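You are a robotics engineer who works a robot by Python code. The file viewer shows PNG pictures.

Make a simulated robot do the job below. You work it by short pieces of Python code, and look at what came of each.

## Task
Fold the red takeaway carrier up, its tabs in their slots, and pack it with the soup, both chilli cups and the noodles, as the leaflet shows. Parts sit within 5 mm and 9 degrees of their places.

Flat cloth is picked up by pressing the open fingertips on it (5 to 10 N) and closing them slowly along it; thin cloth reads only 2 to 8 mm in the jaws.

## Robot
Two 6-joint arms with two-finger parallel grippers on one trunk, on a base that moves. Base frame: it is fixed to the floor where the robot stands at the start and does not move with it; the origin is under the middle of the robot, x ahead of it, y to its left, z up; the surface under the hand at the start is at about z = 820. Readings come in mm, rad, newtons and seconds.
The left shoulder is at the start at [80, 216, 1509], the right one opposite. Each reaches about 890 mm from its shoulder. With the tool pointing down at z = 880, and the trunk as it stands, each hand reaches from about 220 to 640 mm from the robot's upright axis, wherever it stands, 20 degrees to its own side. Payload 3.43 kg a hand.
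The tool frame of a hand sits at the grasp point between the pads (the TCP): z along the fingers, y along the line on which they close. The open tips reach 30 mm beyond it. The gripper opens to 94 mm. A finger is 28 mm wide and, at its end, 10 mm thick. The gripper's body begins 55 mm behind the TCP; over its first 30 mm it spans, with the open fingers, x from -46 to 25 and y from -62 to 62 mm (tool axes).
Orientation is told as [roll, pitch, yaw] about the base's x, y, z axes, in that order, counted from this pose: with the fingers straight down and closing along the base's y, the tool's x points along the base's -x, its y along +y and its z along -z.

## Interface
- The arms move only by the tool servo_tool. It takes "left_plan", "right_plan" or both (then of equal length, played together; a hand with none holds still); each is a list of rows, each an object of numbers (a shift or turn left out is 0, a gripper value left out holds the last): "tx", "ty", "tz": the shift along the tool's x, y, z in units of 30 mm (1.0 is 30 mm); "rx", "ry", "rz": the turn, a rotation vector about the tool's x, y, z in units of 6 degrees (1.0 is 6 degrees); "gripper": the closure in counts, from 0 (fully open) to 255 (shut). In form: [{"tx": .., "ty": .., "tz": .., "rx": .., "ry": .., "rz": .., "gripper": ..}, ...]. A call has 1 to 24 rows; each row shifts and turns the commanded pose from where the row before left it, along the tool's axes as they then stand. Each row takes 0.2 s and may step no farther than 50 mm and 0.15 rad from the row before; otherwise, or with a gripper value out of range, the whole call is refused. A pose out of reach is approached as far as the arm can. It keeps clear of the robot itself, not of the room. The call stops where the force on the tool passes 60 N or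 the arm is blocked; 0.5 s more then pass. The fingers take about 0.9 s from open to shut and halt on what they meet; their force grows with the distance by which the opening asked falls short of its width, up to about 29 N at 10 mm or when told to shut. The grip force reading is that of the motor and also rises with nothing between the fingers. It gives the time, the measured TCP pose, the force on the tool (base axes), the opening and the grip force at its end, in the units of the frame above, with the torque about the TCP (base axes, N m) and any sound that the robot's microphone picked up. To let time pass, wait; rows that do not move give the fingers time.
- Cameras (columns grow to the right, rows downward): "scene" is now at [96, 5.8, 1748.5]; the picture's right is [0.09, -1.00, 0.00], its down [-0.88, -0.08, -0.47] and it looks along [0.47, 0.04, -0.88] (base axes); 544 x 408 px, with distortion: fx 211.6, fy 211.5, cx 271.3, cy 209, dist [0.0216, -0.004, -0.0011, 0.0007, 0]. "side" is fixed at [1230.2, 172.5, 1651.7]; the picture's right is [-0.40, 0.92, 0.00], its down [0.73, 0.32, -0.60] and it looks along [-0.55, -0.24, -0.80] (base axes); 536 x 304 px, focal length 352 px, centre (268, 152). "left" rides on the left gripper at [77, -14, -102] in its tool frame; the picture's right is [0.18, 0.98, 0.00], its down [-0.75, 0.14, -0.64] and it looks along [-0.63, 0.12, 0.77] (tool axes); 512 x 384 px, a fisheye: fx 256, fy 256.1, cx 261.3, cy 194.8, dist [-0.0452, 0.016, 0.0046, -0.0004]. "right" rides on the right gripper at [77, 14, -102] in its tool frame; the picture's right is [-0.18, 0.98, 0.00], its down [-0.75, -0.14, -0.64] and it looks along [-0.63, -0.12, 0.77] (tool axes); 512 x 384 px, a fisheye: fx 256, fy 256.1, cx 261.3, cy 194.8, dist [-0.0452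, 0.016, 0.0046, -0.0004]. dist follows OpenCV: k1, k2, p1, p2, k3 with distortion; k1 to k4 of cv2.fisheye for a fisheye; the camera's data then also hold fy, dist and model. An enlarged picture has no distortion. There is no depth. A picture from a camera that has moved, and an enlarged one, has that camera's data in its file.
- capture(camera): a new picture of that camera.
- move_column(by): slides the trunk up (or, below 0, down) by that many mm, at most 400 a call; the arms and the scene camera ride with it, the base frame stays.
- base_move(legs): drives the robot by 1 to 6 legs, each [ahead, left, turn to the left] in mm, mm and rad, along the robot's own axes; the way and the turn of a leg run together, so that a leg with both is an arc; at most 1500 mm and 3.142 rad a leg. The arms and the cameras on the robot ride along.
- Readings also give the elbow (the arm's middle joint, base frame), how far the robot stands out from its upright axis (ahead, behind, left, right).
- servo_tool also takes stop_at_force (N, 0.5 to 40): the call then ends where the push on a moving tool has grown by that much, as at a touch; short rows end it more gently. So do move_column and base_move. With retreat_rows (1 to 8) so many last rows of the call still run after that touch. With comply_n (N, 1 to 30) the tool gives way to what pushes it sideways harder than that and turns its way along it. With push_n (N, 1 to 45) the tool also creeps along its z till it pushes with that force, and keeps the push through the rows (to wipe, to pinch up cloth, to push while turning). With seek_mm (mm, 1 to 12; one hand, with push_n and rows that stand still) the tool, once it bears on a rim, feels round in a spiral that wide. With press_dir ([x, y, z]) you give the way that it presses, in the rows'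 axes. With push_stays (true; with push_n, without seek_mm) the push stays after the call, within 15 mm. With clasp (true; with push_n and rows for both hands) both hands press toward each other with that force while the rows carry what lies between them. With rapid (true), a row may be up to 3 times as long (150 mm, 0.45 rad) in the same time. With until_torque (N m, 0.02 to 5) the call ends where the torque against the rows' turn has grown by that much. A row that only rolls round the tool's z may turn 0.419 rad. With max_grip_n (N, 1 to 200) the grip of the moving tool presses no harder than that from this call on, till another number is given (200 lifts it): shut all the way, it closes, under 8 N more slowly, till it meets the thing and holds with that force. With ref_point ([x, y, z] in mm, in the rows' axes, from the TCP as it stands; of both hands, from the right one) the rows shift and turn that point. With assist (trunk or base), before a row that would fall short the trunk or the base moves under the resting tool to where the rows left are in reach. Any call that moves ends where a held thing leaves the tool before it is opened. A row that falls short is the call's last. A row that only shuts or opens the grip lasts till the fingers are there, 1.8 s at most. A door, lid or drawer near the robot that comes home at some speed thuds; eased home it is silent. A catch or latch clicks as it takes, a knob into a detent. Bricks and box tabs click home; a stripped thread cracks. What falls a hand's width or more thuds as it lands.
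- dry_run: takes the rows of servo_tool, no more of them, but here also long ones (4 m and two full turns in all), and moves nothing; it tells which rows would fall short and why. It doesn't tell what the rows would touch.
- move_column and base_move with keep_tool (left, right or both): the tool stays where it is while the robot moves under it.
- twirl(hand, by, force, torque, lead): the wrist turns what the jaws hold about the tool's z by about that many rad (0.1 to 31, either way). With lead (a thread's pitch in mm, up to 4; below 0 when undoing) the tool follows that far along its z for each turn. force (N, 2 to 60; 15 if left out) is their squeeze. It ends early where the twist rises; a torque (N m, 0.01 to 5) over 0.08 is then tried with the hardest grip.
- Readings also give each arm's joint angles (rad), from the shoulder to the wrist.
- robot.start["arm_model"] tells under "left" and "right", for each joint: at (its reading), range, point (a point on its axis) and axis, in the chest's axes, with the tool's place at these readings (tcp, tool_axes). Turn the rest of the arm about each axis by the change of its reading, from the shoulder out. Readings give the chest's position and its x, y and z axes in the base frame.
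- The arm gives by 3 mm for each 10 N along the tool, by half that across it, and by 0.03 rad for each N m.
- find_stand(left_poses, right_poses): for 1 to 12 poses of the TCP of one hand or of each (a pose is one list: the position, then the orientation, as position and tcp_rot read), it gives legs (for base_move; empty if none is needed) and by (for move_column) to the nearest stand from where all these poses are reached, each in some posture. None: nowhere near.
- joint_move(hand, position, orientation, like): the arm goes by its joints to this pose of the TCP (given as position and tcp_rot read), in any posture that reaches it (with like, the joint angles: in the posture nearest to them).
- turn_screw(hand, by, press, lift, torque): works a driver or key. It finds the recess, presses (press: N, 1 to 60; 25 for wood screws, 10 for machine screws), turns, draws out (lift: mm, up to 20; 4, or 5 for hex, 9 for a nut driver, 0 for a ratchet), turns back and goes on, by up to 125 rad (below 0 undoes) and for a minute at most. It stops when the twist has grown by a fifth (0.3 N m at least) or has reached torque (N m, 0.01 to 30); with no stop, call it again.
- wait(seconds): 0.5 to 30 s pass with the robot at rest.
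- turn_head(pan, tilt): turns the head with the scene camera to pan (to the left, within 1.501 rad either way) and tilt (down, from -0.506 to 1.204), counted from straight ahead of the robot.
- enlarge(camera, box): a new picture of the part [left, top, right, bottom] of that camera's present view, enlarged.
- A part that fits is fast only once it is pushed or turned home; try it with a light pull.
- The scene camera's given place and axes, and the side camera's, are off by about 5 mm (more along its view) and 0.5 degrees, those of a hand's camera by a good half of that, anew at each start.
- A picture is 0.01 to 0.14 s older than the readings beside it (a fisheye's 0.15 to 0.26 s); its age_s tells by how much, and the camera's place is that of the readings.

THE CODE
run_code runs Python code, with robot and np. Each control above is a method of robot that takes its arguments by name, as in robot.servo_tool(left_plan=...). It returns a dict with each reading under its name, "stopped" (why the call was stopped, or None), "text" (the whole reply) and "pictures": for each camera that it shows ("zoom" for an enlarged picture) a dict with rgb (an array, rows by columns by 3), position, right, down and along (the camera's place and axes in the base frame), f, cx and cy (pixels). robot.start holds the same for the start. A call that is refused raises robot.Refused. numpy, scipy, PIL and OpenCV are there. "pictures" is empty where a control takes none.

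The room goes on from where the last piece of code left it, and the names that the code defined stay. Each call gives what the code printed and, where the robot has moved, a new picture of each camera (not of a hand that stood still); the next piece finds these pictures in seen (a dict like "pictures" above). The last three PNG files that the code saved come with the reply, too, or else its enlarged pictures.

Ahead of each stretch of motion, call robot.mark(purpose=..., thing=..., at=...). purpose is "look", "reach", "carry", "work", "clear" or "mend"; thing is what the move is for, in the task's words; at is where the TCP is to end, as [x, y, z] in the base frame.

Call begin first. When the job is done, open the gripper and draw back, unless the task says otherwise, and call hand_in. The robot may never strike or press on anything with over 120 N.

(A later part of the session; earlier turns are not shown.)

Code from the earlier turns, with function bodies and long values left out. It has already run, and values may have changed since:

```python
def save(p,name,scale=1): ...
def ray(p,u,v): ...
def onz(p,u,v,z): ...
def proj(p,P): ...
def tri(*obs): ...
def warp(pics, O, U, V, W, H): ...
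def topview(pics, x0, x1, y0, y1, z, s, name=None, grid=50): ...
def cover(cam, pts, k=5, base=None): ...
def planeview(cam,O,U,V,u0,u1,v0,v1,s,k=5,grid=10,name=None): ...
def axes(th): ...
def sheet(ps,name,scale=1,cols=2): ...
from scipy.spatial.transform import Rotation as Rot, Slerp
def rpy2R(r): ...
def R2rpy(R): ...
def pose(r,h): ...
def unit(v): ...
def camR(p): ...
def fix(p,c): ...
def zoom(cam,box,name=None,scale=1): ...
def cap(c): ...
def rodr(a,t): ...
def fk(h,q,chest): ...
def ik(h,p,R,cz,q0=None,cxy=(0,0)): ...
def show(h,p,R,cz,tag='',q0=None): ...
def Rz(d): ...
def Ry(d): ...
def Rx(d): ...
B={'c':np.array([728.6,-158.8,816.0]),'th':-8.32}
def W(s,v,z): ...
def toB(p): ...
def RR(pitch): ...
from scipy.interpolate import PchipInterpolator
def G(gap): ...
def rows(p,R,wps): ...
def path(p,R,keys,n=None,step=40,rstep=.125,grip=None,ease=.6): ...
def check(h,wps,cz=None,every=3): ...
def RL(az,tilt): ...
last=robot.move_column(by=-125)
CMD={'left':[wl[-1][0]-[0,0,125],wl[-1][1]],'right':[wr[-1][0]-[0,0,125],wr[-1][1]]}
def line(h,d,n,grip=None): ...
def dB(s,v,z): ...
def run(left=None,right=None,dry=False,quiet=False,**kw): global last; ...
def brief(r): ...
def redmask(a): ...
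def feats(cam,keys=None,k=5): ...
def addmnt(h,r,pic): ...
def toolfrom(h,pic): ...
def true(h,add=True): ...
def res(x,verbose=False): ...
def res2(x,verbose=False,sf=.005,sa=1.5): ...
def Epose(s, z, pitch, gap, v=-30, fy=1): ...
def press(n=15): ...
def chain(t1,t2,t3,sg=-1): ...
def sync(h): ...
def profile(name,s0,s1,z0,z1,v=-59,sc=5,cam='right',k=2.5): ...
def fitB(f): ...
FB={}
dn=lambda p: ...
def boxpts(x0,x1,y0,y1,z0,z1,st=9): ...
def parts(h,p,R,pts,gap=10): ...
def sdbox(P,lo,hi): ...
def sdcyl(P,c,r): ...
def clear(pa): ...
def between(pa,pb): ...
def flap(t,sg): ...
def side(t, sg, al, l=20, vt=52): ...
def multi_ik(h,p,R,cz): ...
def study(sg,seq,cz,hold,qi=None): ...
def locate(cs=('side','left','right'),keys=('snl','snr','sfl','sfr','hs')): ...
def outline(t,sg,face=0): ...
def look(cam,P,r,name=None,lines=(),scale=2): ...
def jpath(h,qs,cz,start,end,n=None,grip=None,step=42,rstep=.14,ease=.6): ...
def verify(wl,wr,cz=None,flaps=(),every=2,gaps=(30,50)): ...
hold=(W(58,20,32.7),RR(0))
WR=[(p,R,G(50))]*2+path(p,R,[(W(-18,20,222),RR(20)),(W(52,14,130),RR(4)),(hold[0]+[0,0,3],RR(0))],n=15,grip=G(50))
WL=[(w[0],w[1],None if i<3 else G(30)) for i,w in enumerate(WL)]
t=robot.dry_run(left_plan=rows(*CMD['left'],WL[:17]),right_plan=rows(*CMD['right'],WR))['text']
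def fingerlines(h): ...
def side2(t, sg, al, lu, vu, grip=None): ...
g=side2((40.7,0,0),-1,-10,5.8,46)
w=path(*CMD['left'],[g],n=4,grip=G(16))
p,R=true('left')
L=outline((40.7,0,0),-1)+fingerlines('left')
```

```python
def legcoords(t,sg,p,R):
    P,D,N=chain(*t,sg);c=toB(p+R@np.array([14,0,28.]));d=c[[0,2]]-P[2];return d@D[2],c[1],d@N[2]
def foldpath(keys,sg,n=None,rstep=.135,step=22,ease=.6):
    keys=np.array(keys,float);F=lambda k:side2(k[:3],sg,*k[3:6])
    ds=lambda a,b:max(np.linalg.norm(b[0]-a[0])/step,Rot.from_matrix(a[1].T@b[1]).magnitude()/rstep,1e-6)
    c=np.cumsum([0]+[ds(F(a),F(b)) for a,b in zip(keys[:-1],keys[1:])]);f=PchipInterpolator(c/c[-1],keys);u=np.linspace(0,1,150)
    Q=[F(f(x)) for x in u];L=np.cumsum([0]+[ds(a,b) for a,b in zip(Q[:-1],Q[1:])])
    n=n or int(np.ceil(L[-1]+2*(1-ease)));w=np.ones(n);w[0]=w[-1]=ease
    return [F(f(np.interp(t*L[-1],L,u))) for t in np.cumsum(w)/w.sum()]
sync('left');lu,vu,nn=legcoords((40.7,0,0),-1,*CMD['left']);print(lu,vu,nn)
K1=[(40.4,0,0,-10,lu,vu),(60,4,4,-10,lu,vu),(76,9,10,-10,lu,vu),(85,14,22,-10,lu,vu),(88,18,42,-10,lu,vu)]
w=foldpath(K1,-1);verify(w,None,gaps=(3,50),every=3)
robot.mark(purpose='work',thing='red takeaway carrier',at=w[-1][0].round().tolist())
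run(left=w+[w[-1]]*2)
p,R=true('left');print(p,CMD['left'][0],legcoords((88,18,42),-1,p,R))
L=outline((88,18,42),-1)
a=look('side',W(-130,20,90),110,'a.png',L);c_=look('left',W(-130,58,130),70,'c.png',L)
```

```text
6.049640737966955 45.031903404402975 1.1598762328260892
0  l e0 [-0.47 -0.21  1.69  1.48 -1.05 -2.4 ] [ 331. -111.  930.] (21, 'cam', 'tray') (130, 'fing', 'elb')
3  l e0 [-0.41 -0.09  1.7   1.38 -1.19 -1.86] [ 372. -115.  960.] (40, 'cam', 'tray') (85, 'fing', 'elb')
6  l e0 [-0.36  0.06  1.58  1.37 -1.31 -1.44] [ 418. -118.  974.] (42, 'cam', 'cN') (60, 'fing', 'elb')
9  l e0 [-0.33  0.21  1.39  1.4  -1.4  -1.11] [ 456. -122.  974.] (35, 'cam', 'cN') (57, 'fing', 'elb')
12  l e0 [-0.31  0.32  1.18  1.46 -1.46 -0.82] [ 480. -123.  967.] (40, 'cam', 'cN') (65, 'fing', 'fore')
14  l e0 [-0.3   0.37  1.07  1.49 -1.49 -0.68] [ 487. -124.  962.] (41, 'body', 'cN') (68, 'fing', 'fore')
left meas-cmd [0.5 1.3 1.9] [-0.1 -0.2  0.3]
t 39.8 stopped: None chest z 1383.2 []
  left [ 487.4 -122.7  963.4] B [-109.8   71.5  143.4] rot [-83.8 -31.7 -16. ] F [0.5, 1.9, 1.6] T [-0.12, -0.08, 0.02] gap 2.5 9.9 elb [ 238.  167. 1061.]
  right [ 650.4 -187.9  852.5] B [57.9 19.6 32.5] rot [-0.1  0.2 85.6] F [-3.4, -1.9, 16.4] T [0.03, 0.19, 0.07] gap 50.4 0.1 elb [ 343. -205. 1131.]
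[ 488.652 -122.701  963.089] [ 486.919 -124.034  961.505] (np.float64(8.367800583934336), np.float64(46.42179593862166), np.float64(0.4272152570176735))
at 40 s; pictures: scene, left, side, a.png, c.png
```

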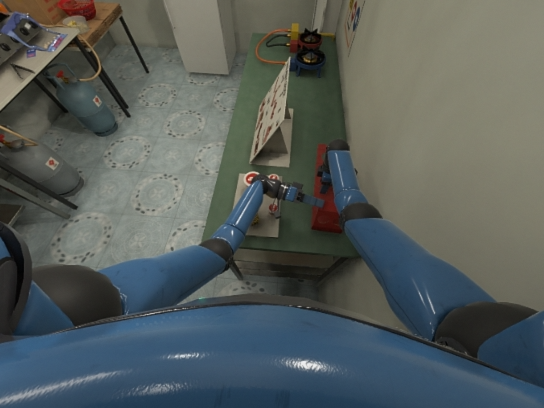

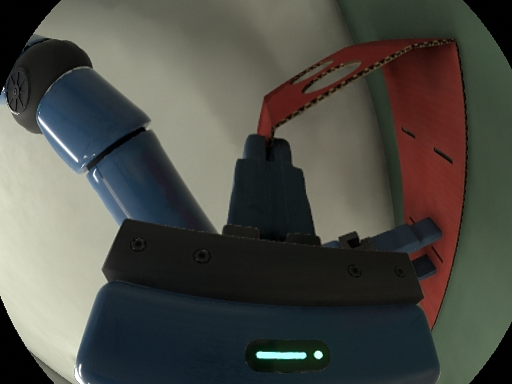

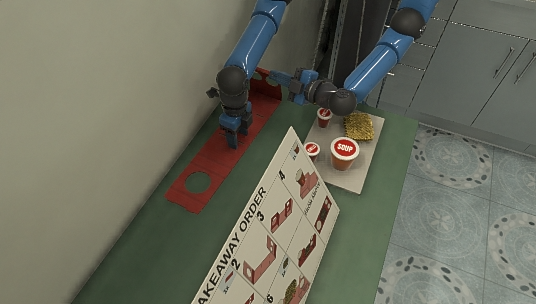

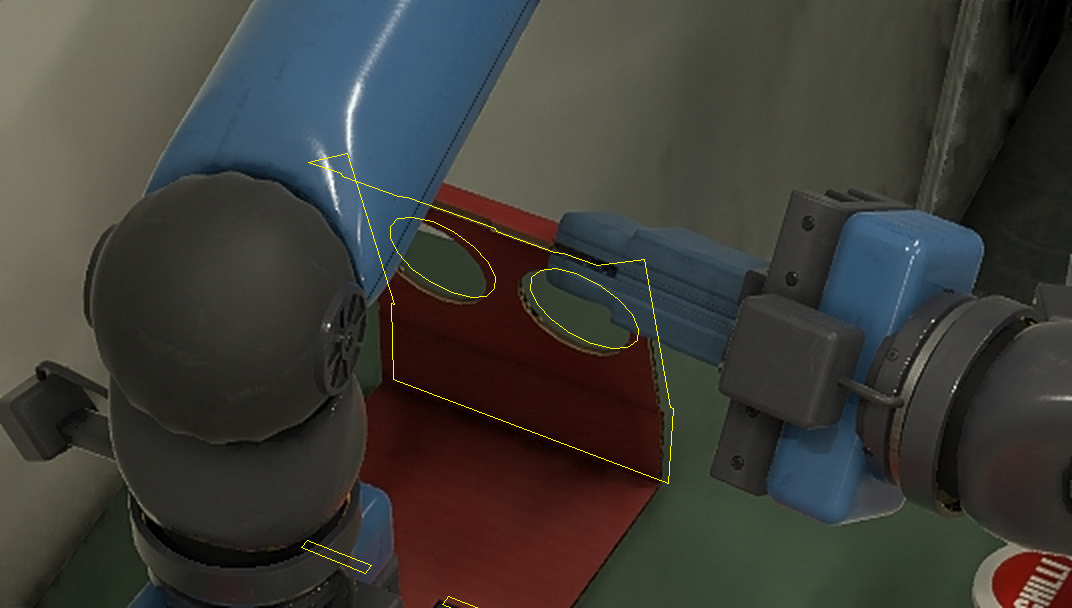

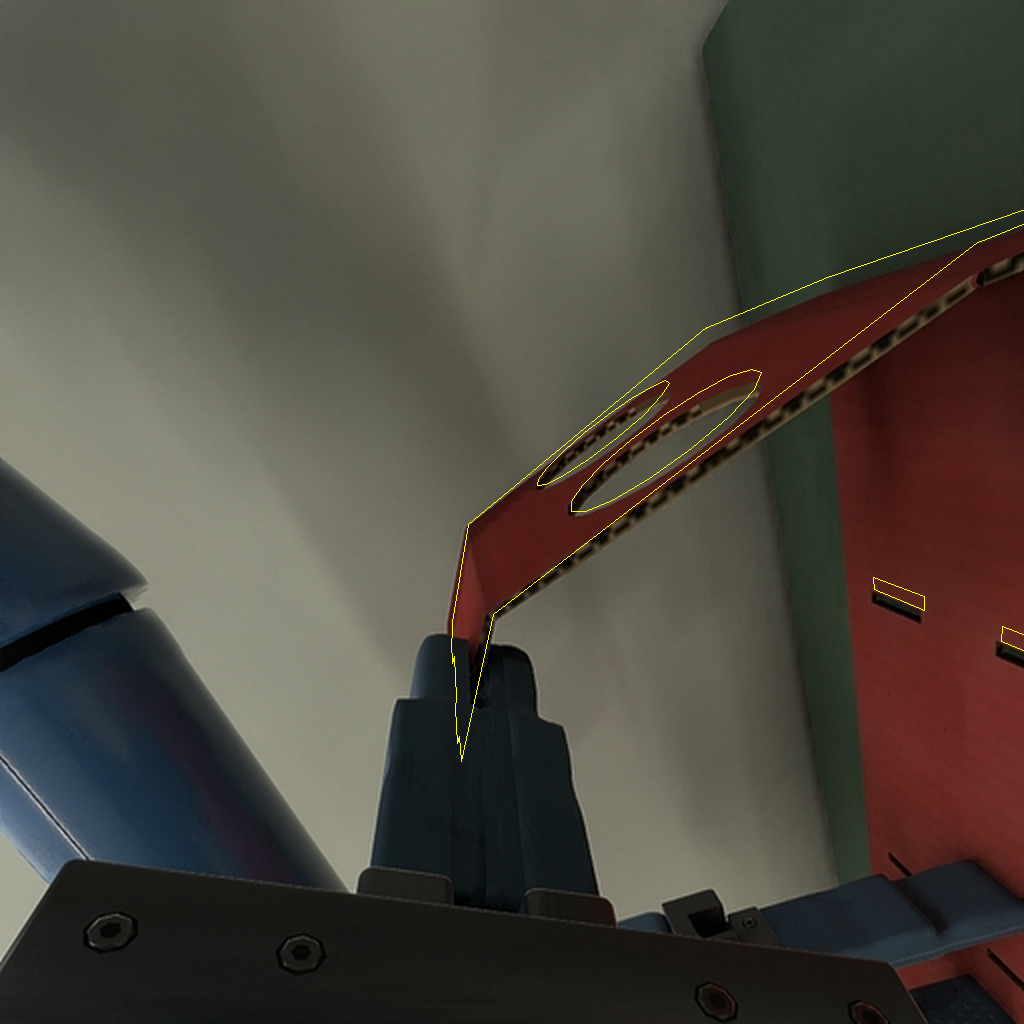

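```python
K2=[(88,18,42,-10,lu,vu),(88,22,62,0,lu+.9,vu+.3),(88,28,79,15,lu+2.2,vu+.8),(88,40,87,28,lu+3.6,vu+1.3),(88,54,89,33,lu+4.2,vu+1.5)]
w=foldpath(K2,-1,rstep=.115);verify(w,None,gaps=(3,50),every=3,flaps=[])
robot.mark(purpose='work',thing='red takeaway carrier',at=w[-1][0].round().tolist())
run(left=w+[w[-1]]*2)
p,R=true('left');print(p,CMD['left'][0],legcoords((88,54,89),-1,p,R))
L=outline((88,54,89),-1)
a=look('side',W(-100,20,60),90,'a.png',L);c_=look('left',W(-85,40,60),75,'c.png',L)
locate(keys=('snl','snr','sfl','sfr'))
```

```text
0  l e0 [-0.3   0.37  1.05  1.51 -1.48 -0.64] [ 488. -124.  960.] (37, 'body', 'cN') (69, 'fing', 'fore')
3  l e0 [-0.3   0.33  1.04  1.6  -1.38 -0.4 ] [ 493. -122.  951.] (23, 'body', 'cN') (78, 'fing', 'fore')
6  l e0 [-0.31  0.23  1.16  1.63 -1.21 -0.11] [ 494. -120.  943.] (19, 'body', 'cN') (89, 'fing', 'fore')
9  l e0 [-0.35  0.13  1.33  1.51 -0.99  0.27] [ 497. -118.  937.] (17, 'body', 'cN') (84, 'fing', 'body')
12  l e0 [-0.39  0.1   1.45  1.22 -0.88  0.77] [ 506. -118.  927.] (31, 'body', 'cN') (73, 'fing', 'body')
15  l e0 [-0.39  0.16  1.41  1.02 -0.95  1.15] [ 518. -119.  911.] (30, 'box', 'cN') (63, 'fing', 'body')
left meas-cmd [ 0.5 -4.5  2.3] [-0.5 -0.2 -0.3]
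t 44.1 stopped: None chest z 1383.2 []
  left [ 519.  -123.6  913.3] B [-78.2  73.2  93.3] rot [-56.7  40.9  40.6] F [0.7, -7.6, 1.8] T [-0.12, -0.01, -0.13] gap 2.7 11.2 elb [ 170.  178. 1031.]
  right [ 651.  -186.8  853.7] B [58.4 20.8 33.7] rot [-0.2 -0.1 84.9] F [-2.8, 4.8, 17.6] T [0.12, 0.22, -0.43] gap 50.4 0.1 elb [ 343. -205. 1131.]
[ 519.043 -122.59   912.416] [ 518.467 -119.084  910.968] (np.float64(9.34172618565493), np.float64(43.04843028391101), np.float64(1.6222107194972972))
side {'snl': [-58.8, 30.0]} None
left {} None
right {'snl': [-61.3, 32.3], 'snr': [-61.7, -28.7], 'sfl': [63.0, 30.8], 'sfr': [62.3, -29.9]} (array([0.577, 1.128]), np.float64(-0.6082642795464803))
at 44 s; pictures: scene, left, side, a.png, c.png
```

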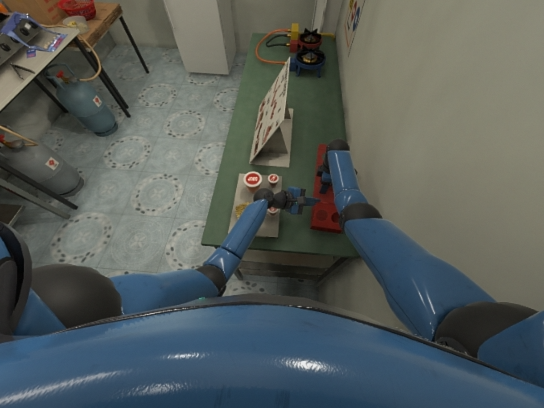

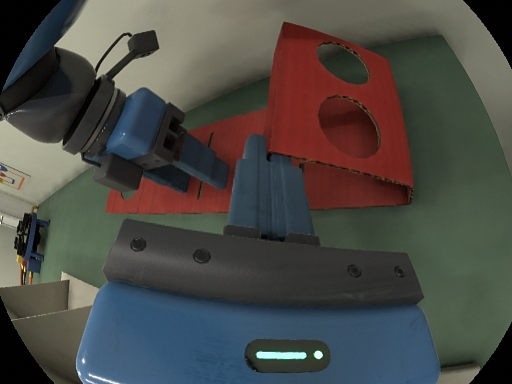

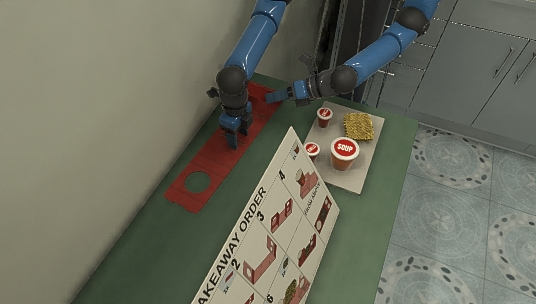

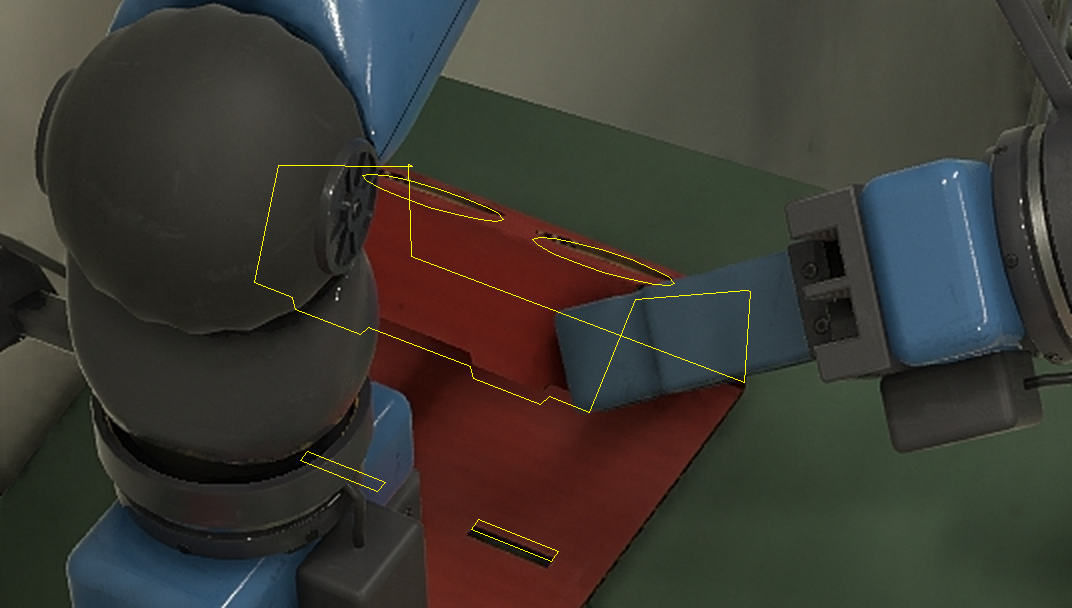

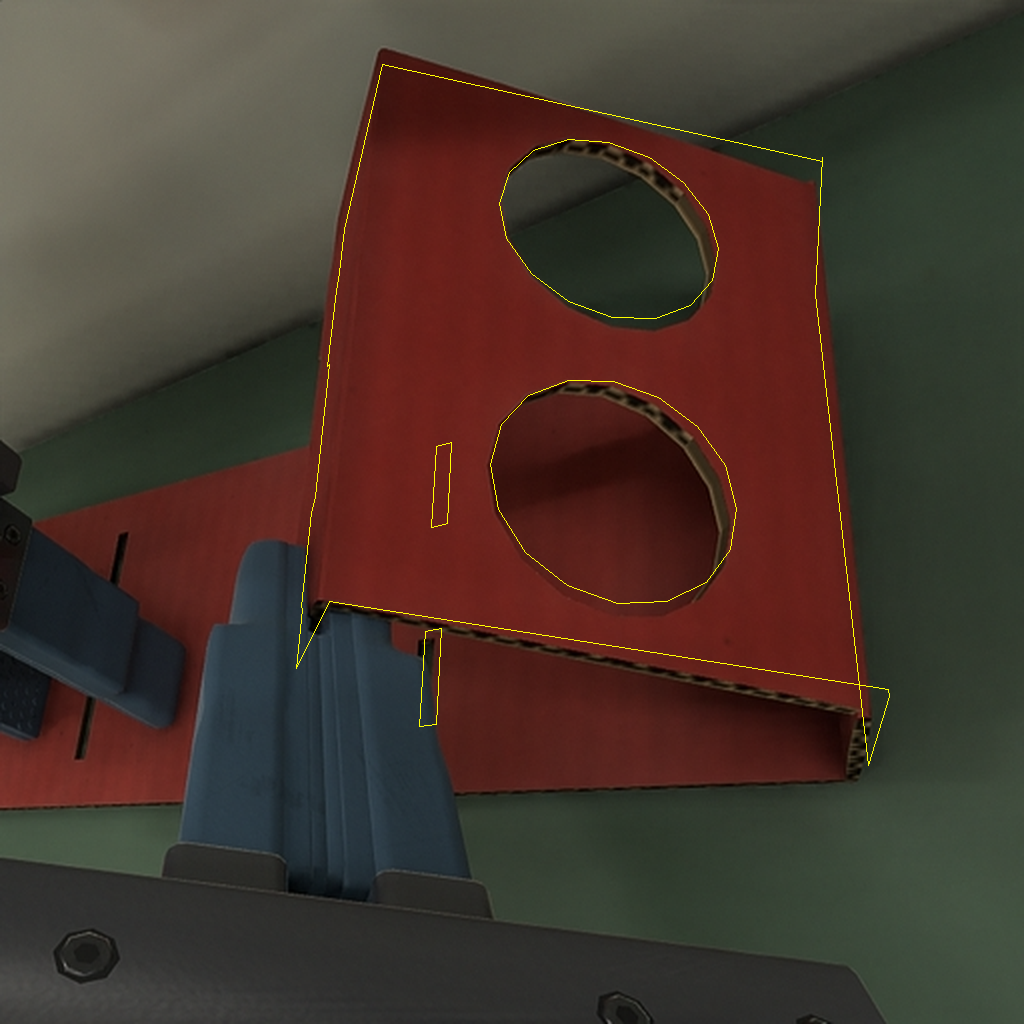

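```python
def hinge3(pic,uvL,uvR,sc=2):
    o,dL=ray(pic,uvL[0]/sc,uvL[1]/sc);_,dR=ray(pic,uvR[0]/sc,uvR[1]/sc);vv=dB(0,1,0)
    ab=np.linalg.lstsq(np.stack([dL,-dR],1),118*vv,rcond=None)[0];return o+ab[0]*dL
p,R=true('left',False);X=hinge3(c_,(320,601),(383,49));print(toB(X),'in tool',R.T@(X-p))
xt=R.T@(X-p);al=np.radians(33);ell=np.array([-np.cos(al),0,np.sin(al)]);vv=np.array([-np.sin(al),0,-np.cos(al)])
for n,c in(('upper',[14,0,30]),('lower',[-14,0,30])): print(n,'below deck top',(c-xt)@ell,'v',59+(c-xt)@vv)
print('finger edge below deck top at v=59',(xt[0]-14)/np.cos(al))
planeview('side',p-1.3*R[:,1],-R[:,2],R[:,0],-110,30,-40,70,7,k=6,name='a.png')
look('left',X,22,'b.png')
look('scene',X,50,'c.png')
```

```text
[-84.384  61.349 100.547] in tool [15.465 -0.397  5.393]
upper below deck top 14.630588371510388 v 39.16080540765305
lower below deck top 38.11336427398226 v 54.41069838807381
finger edge below deck top at v=59 1.7468647603172889
at 44 s; pictures: a.png, b.png, c.png
```

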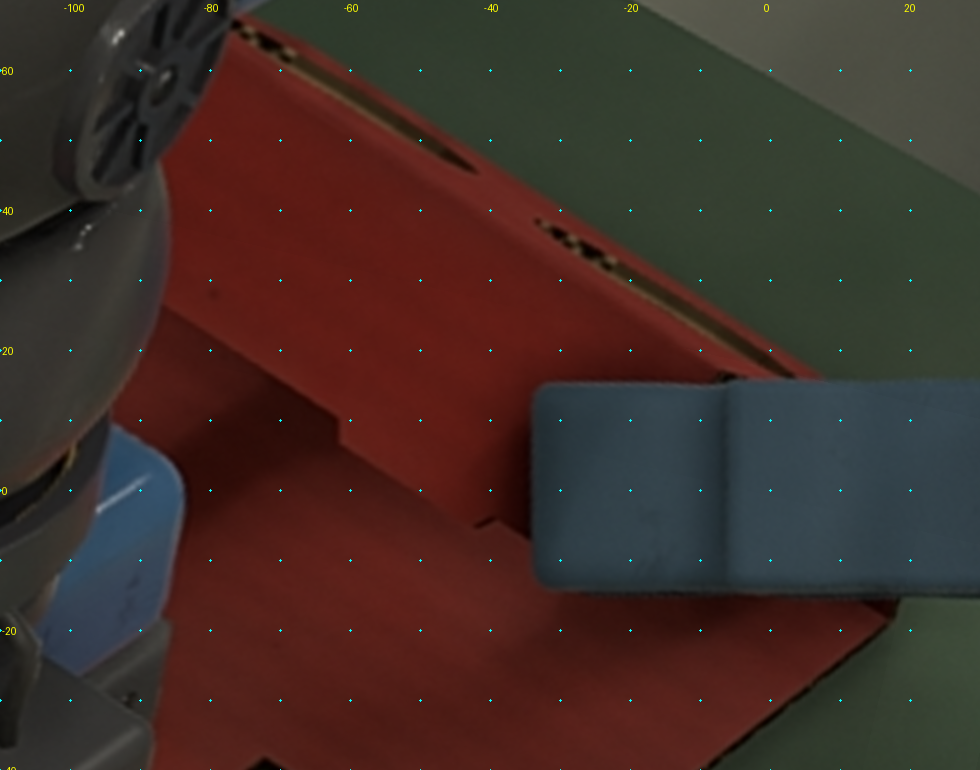

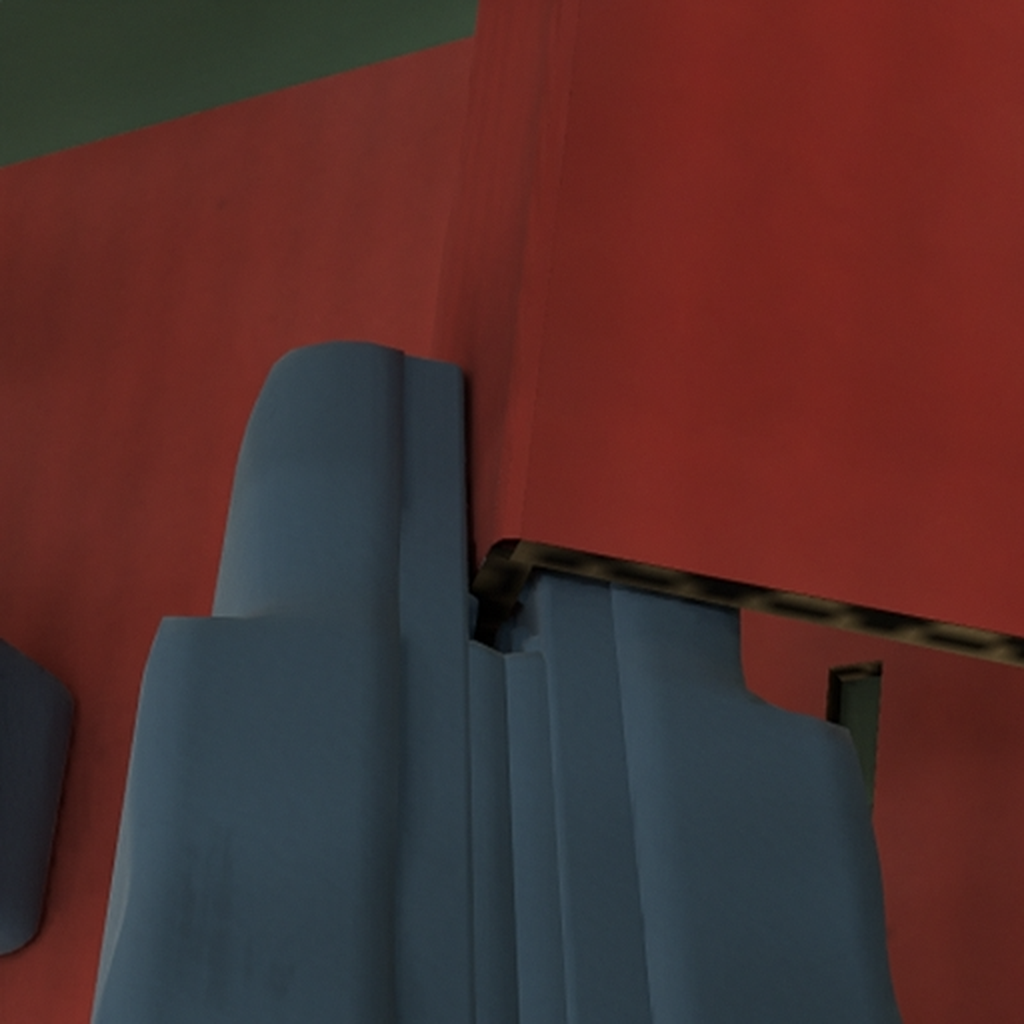

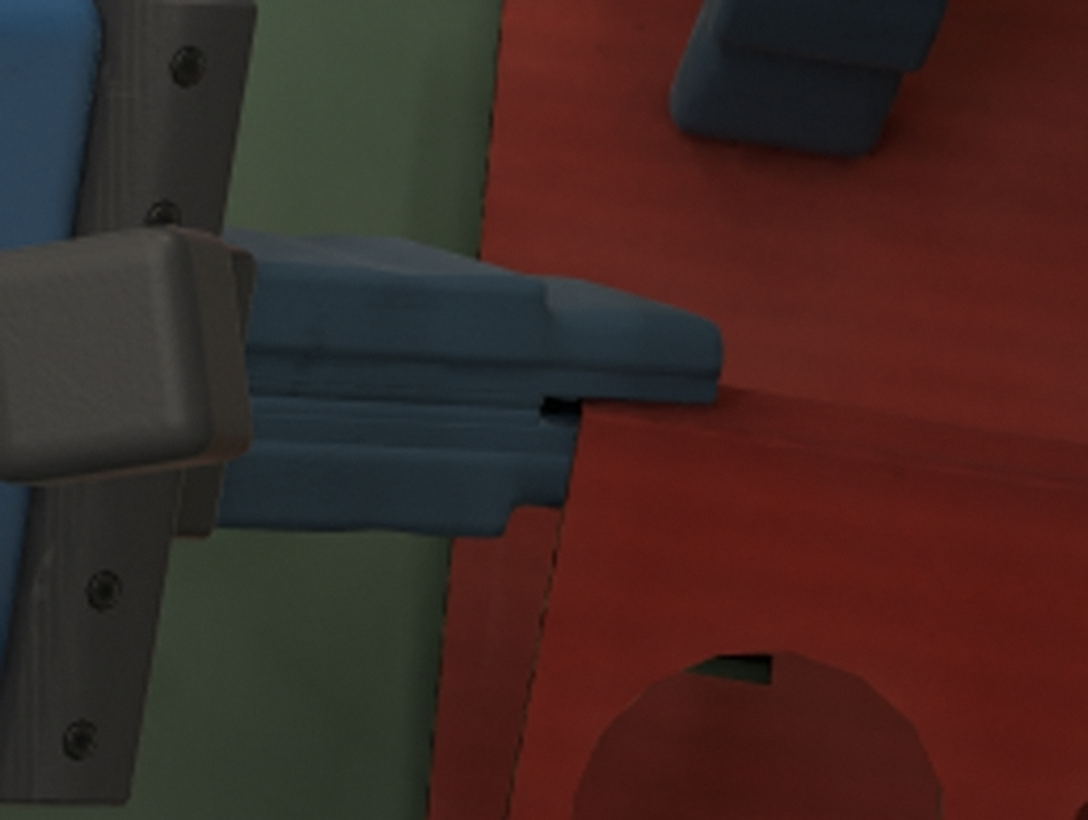

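```python
K3=[(88,54,89,33,lu+4.2,vu+1.5),(89,70,90,33,lu+4.2,vu+3.5)]
w=foldpath(K3,-1,n=5);w=[(x[0],x[1],255.) for x in w]
robot.mark(purpose='work',thing='red takeaway carrier',at=w[-1][0].round().tolist())
run(left=w+[w[-1]]*2,max_grip_n=3)
p,R=true('left');print(p,CMD['left'][0],legcoords((89,70,90),-1,p,R))
locate(('right',),keys=('snl','snr','sfl','sfr'))
L=outline((89,70,90),-1)
planeview('side',p-1.3*R[:,1],-R[:,2],R[:,0],-110,30,-40,70,7,k=6,name='a.png')
c_=look('left',W(-75,40,45),75,'c.png',L[3:])
```

```text
left meas-cmd [-0.4 -2.6  1.4] [-0.2  0.  -0.2]
t 45.6 stopped: None chest z 1383.2 []
  left [ 530.6 -120.7  887.4] B [-66.9  77.   67.4] rot [-35.4  51.7  56.1] F [1.0, -5.7, 1.0] T [-0.05, -0.04, 0.02] gap 2.5 4.7 elb [ 212.  165. 1046.]
  right [ 651.  -186.7  853.7] B [58.4 20.9 33.7] rot [-0.2  0.  84.9] F [-3.5, 2.8, 17.5] T [0.08, 0.22, -0.42] gap 50.4 0.1 elb [ 343. -205. 1131.]
[ 531.221 -120.815  887.335] [ 530.982 -118.084  885.951] (np.float64(8.99028711485528), np.float64(45.81500566080973), np.float64(0.9197764576395095))
right {'snl': [-61.3, 32.6], 'snr': [-61.7, -28.3], 'sfl': [63.0, 31.0], 'sfr': [62.2, -29.8]} (array([0.558, 1.371]), np.float64(-0.6756391892732125))
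at 46 s; pictures: scene, left, side, a.png, c.png
```

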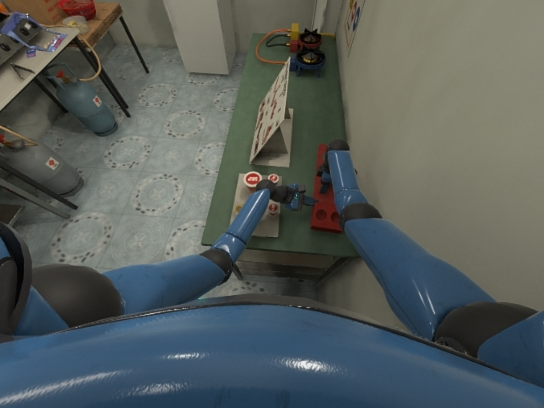

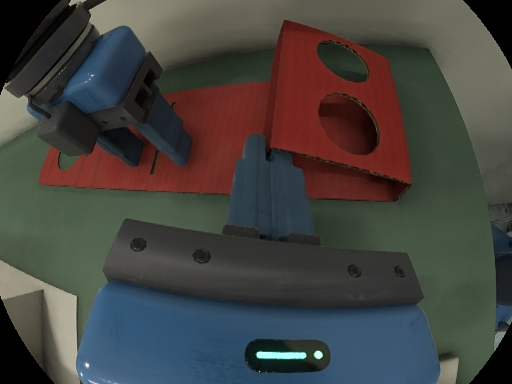

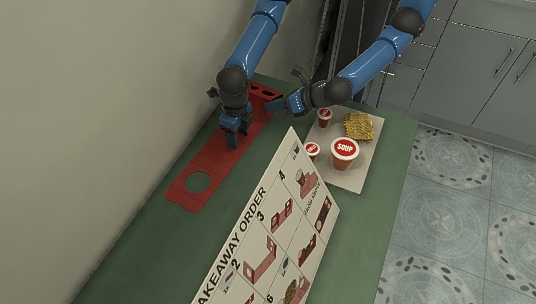

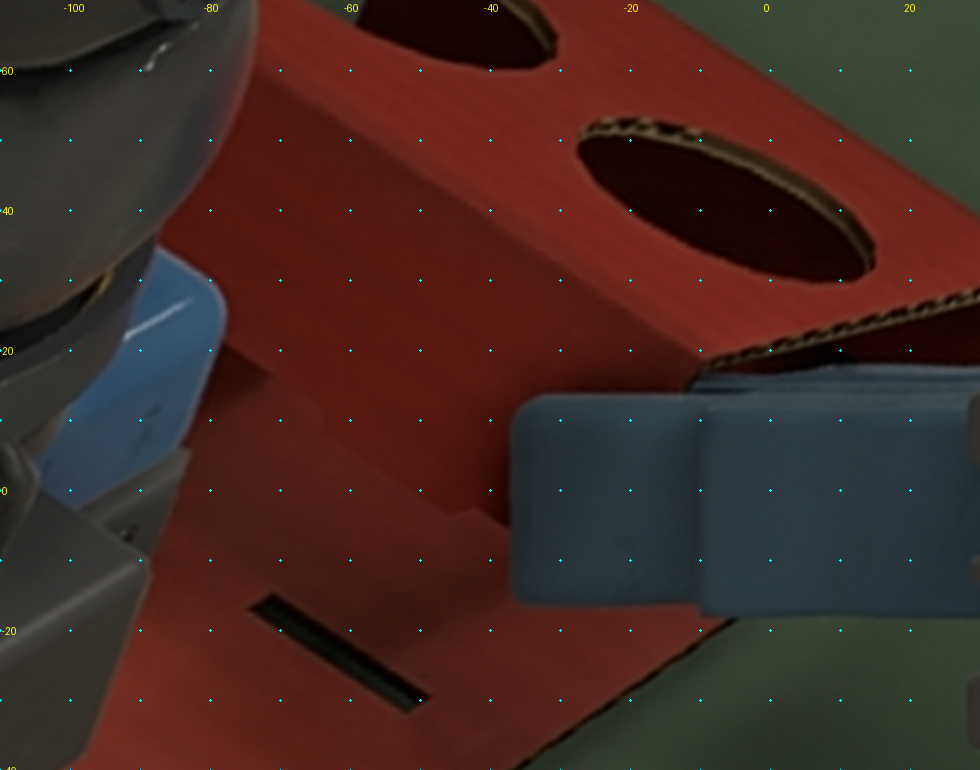

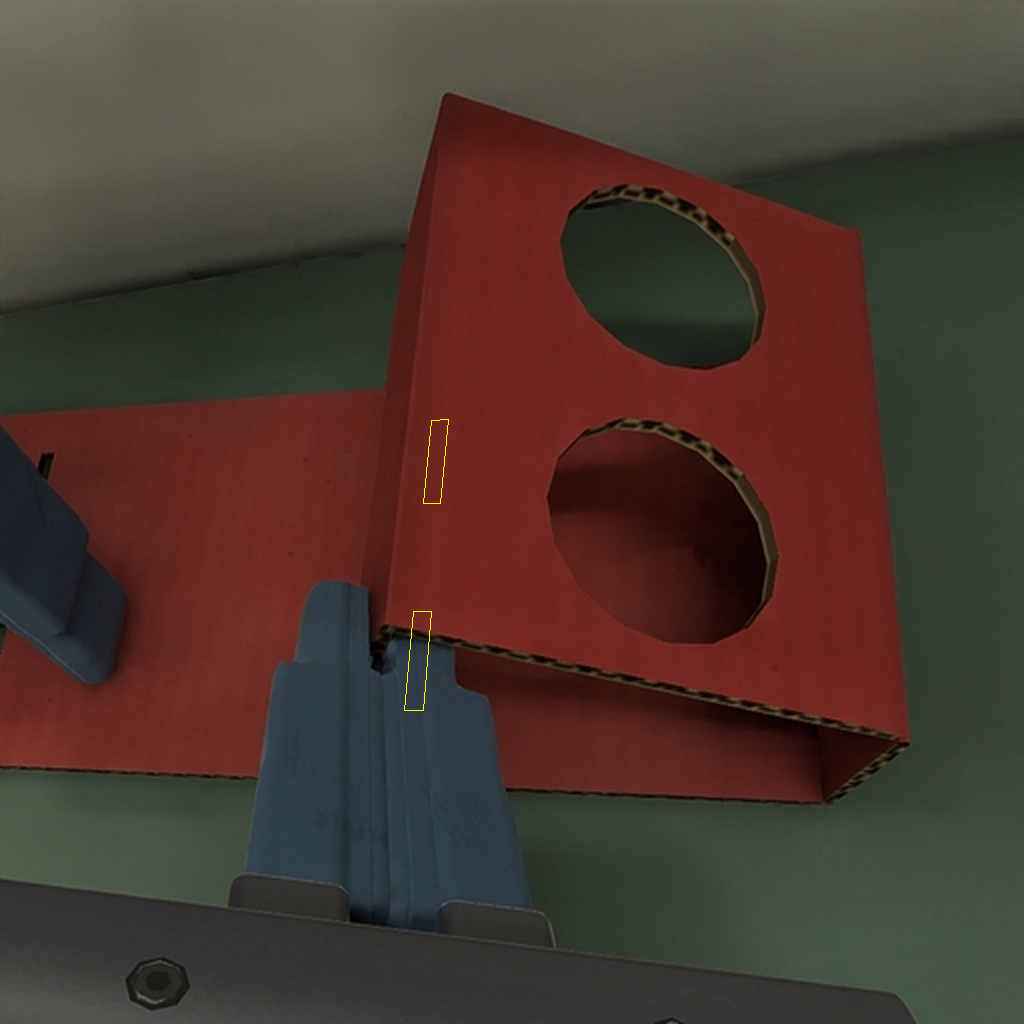

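```python
B['c']=W(*FB['right'][0],0);B['th']+=FB['right'][1];print(B)
def griprep(X):
    p,R=true('left',False);xt=R.T@(X-p);vv=R.T@dB(0,1,0);al=np.arctan2(-vv[0],-vv[2]);ell=np.array([-np.cos(al),0,np.sin(al)])
    print('h3',toB(X),'in tool',xt,'alpha',np.degrees(al),'twist',np.degrees(vv[1]))
    for n,c in(('upper',[14,0,30]),('lower',[-14,0,30])): print(' ',n,'below deck top',round((c-xt)@ell,1),'v',round(59+(c-xt)@vv,1))
    print('  finger edge below deck top at v=59',(xt[0]-14)/np.cos(al));return xt
X=hinge3(c_,(387,625),(447,93));xt=griprep(X)
def onv(pic,u,v_,vv,sc=2):
    o,d=ray(pic,u/sc,v_/sc);ob=toB(o);db=Rz(B['th']).T@d;return ob+db*(vv-ob[1])/db[1]
vL=toB(X)[1]
print('h2 outer',toB(hinge3(c_,(908,740),(860,231))),onv(c_,908,741,vL),'h1 outer',onv(c_,831,803,vL+1),'h1 inner',onv(c_,822,797,vL+1),toB(onz(c_,822/2,797/2,822.7)))
print('edge',[toB(onz(c_,u/2,v/2,822.7)) for u,v in((10,765),(520,789),(10,413),(380,389))])
planeview('left',W(0,0,2.7),dB(1,0,0),dB(0,1,0),-180,120,-70,70,4,k=3,name='a.png')
look('right',W(-70,-30,25),60,'b.png',outline((89,70,90),-1))
profile('c.png',-180,-30,-10,90,v=vL,sc=8,cam='left')
```

```text
{'c': array([ 591.775, -201.498,  820.   ]), 'th': np.float64(-5.275639189273212)}
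h3 [-70.754  58.859  76.135] in tool [16.472 -0.138  8.281] alpha 33.0013506298392 twist -0.6278384437432165
  upper below deck top 13.9 v 42.1
  lower below deck top 37.4 v 57.4
  finger edge below deck top at v=59 2.9471578534287173
h2 outer [-156.038   59.985   37.618] [-157.34    58.859   34.337] h1 outer [-155.421   59.859   -0.533] h1 inner [-152.526   59.859    3.369] [-152.732   59.641    2.7  ]
edge [array([45.932, 60.783,  2.7  ]), array([-89.455,  60.953,   2.7  ]), array([ 79.055, -58.802,   2.7  ]), array([-43.51 , -58.054,   2.7  ])]
at 46 s; pictures: a.png, b.png, c.png
```

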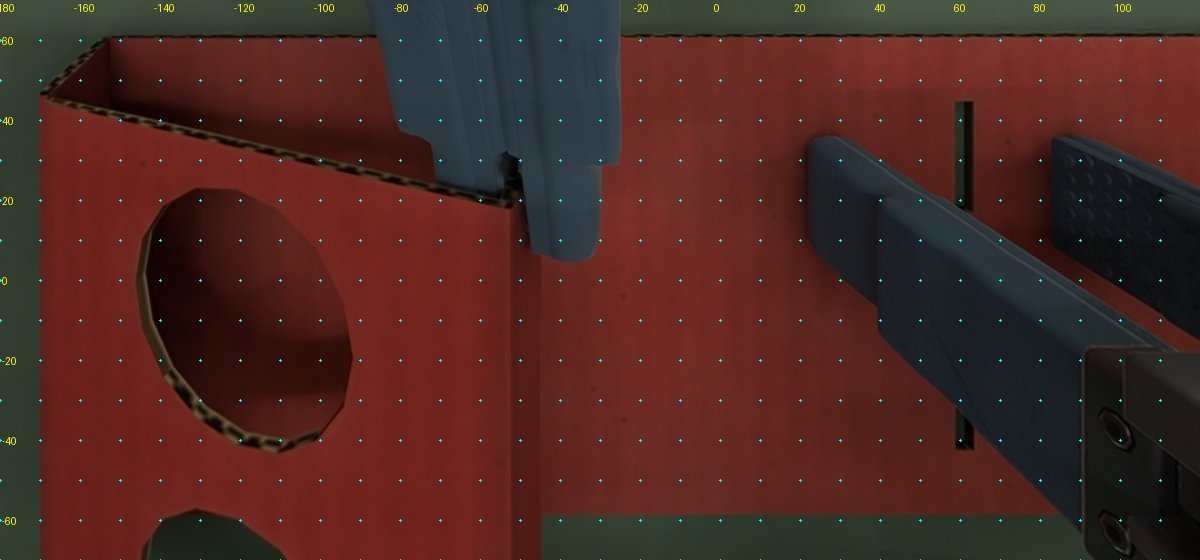

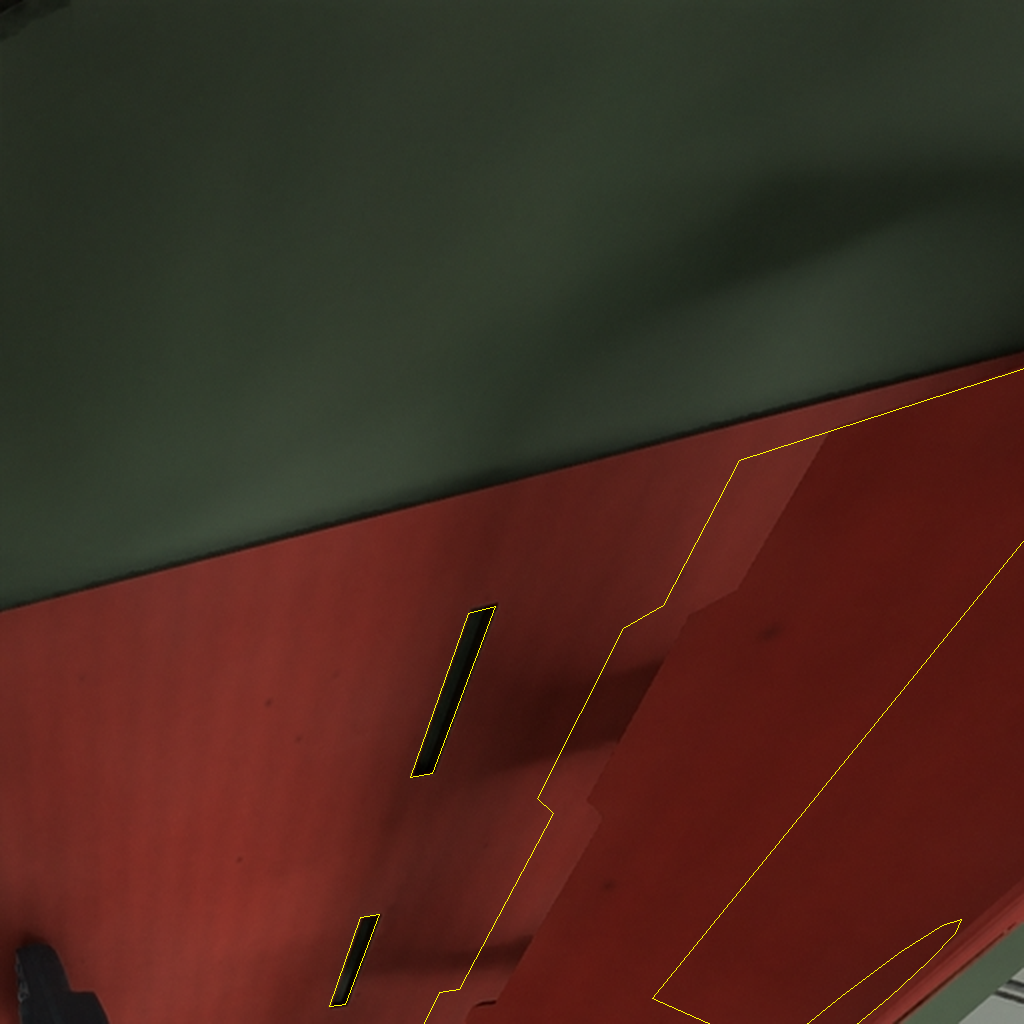

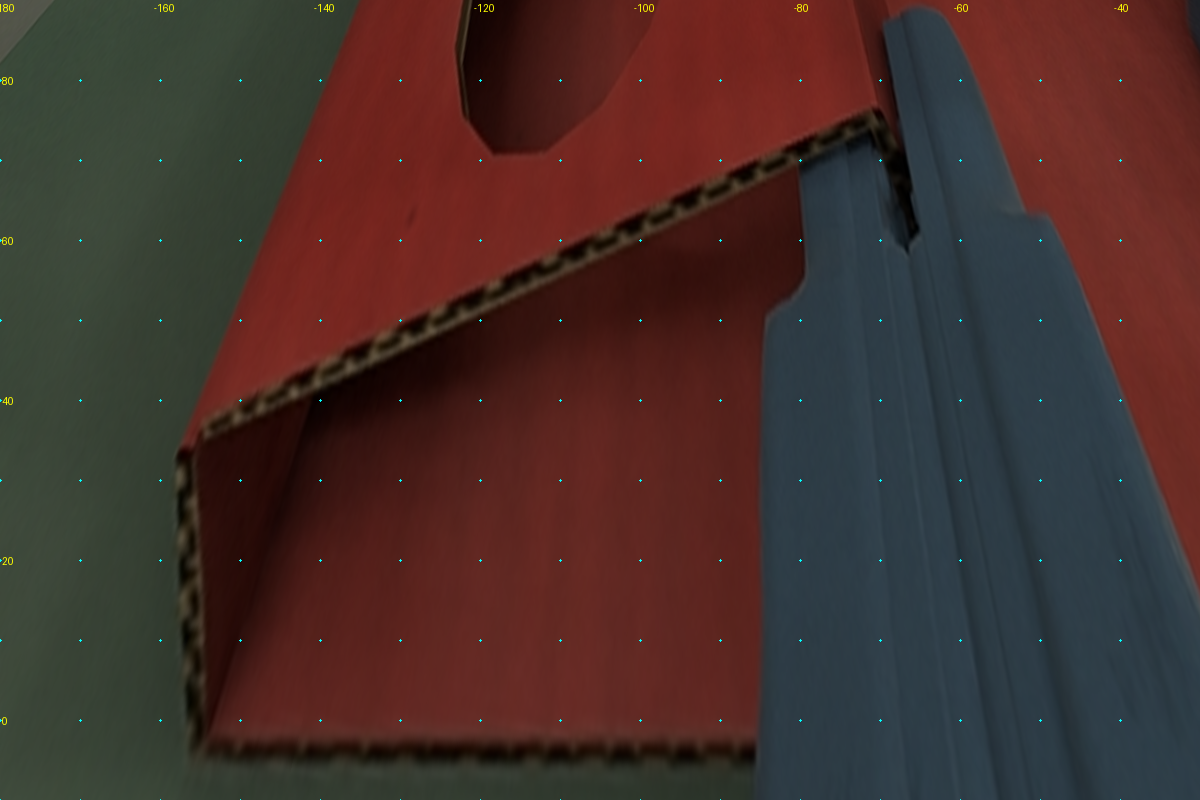

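```python
p,R=true('left',False);Rf=side((90,90,90),-1,33)[1];a33=np.radians(33)
xt2=xt+3.5*np.array([np.sin(a33),0,np.cos(a33)]);pf=W(-61.0,58.9,45.7)-Rf@xt2
off=CMD['left'][0]-p;print(pf,off)
Rm=Slerp([0,1],Rot.from_matrix([CMD['left'][1],Rf]))(.55).as_matrix()
w=path(*CMD['left'],[((p+pf)/2+off+dB(.5,.7,0),Rm),(pf+off,Rf)],n=6)
verify(w,None,gaps=(3,50),every=5)
robot.mark(purpose='work',thing='red takeaway carrier',at=(pf-[0,0,7]).round().tolist())
run(left=w+[w[-1]]*2)
p,R=true('left');print(p,toB(p))
c_=look('left',W(-66,25,30),62,'c.png',outline((90,90,90),-1)[3:])
look('right',W(-62,-25,8),35,'b.png')
look('side',W(-62,35,15),42,'a.png')
```

```text
[ 538.097 -117.892  856.396] [-0.239  2.73  -1.385]
0  l e0 [-0.35  0.31  1.19  1.   -1.13  1.38] [ 532. -118.  883.] (19, 'box', 'cN') (67, 'fing', 'body')
5  l e0 [-0.32  0.48  0.84  1.04 -1.25  1.48] [ 538. -115.  855.] (14, 'body', 'cN') (70, 'body', 'box')
left meas-cmd [-1.  -3.7  1.2] [-0.  -0.1  0.2]
t 47.4 stopped: None chest z 1384.3 []
  left [ 536.9 -118.9  856.2] B [-62.2  77.2  36.2] rot [-0.2 57.  84.7] F [1.0, -5.5, 0.8] T [-0.05, -0.07, 0.02] gap 2.5 3.8 elb [ 273.  153. 1080.]
  right [ 651.1 -186.6  853.7] B [57.7 20.3 33.7] rot [-0.2 -0.1 84.9] F [-2.1, 2.9, 15.8] T [0.11, 0.2, -0.41] gap 50.4 0.0 elb [ 343. -205. 1131.]
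[ 537.227 -117.713  855.994] [-62.021  78.414  35.994]
at 47 s; pictures: scene, left, side, c.png, b.png, a.png
```

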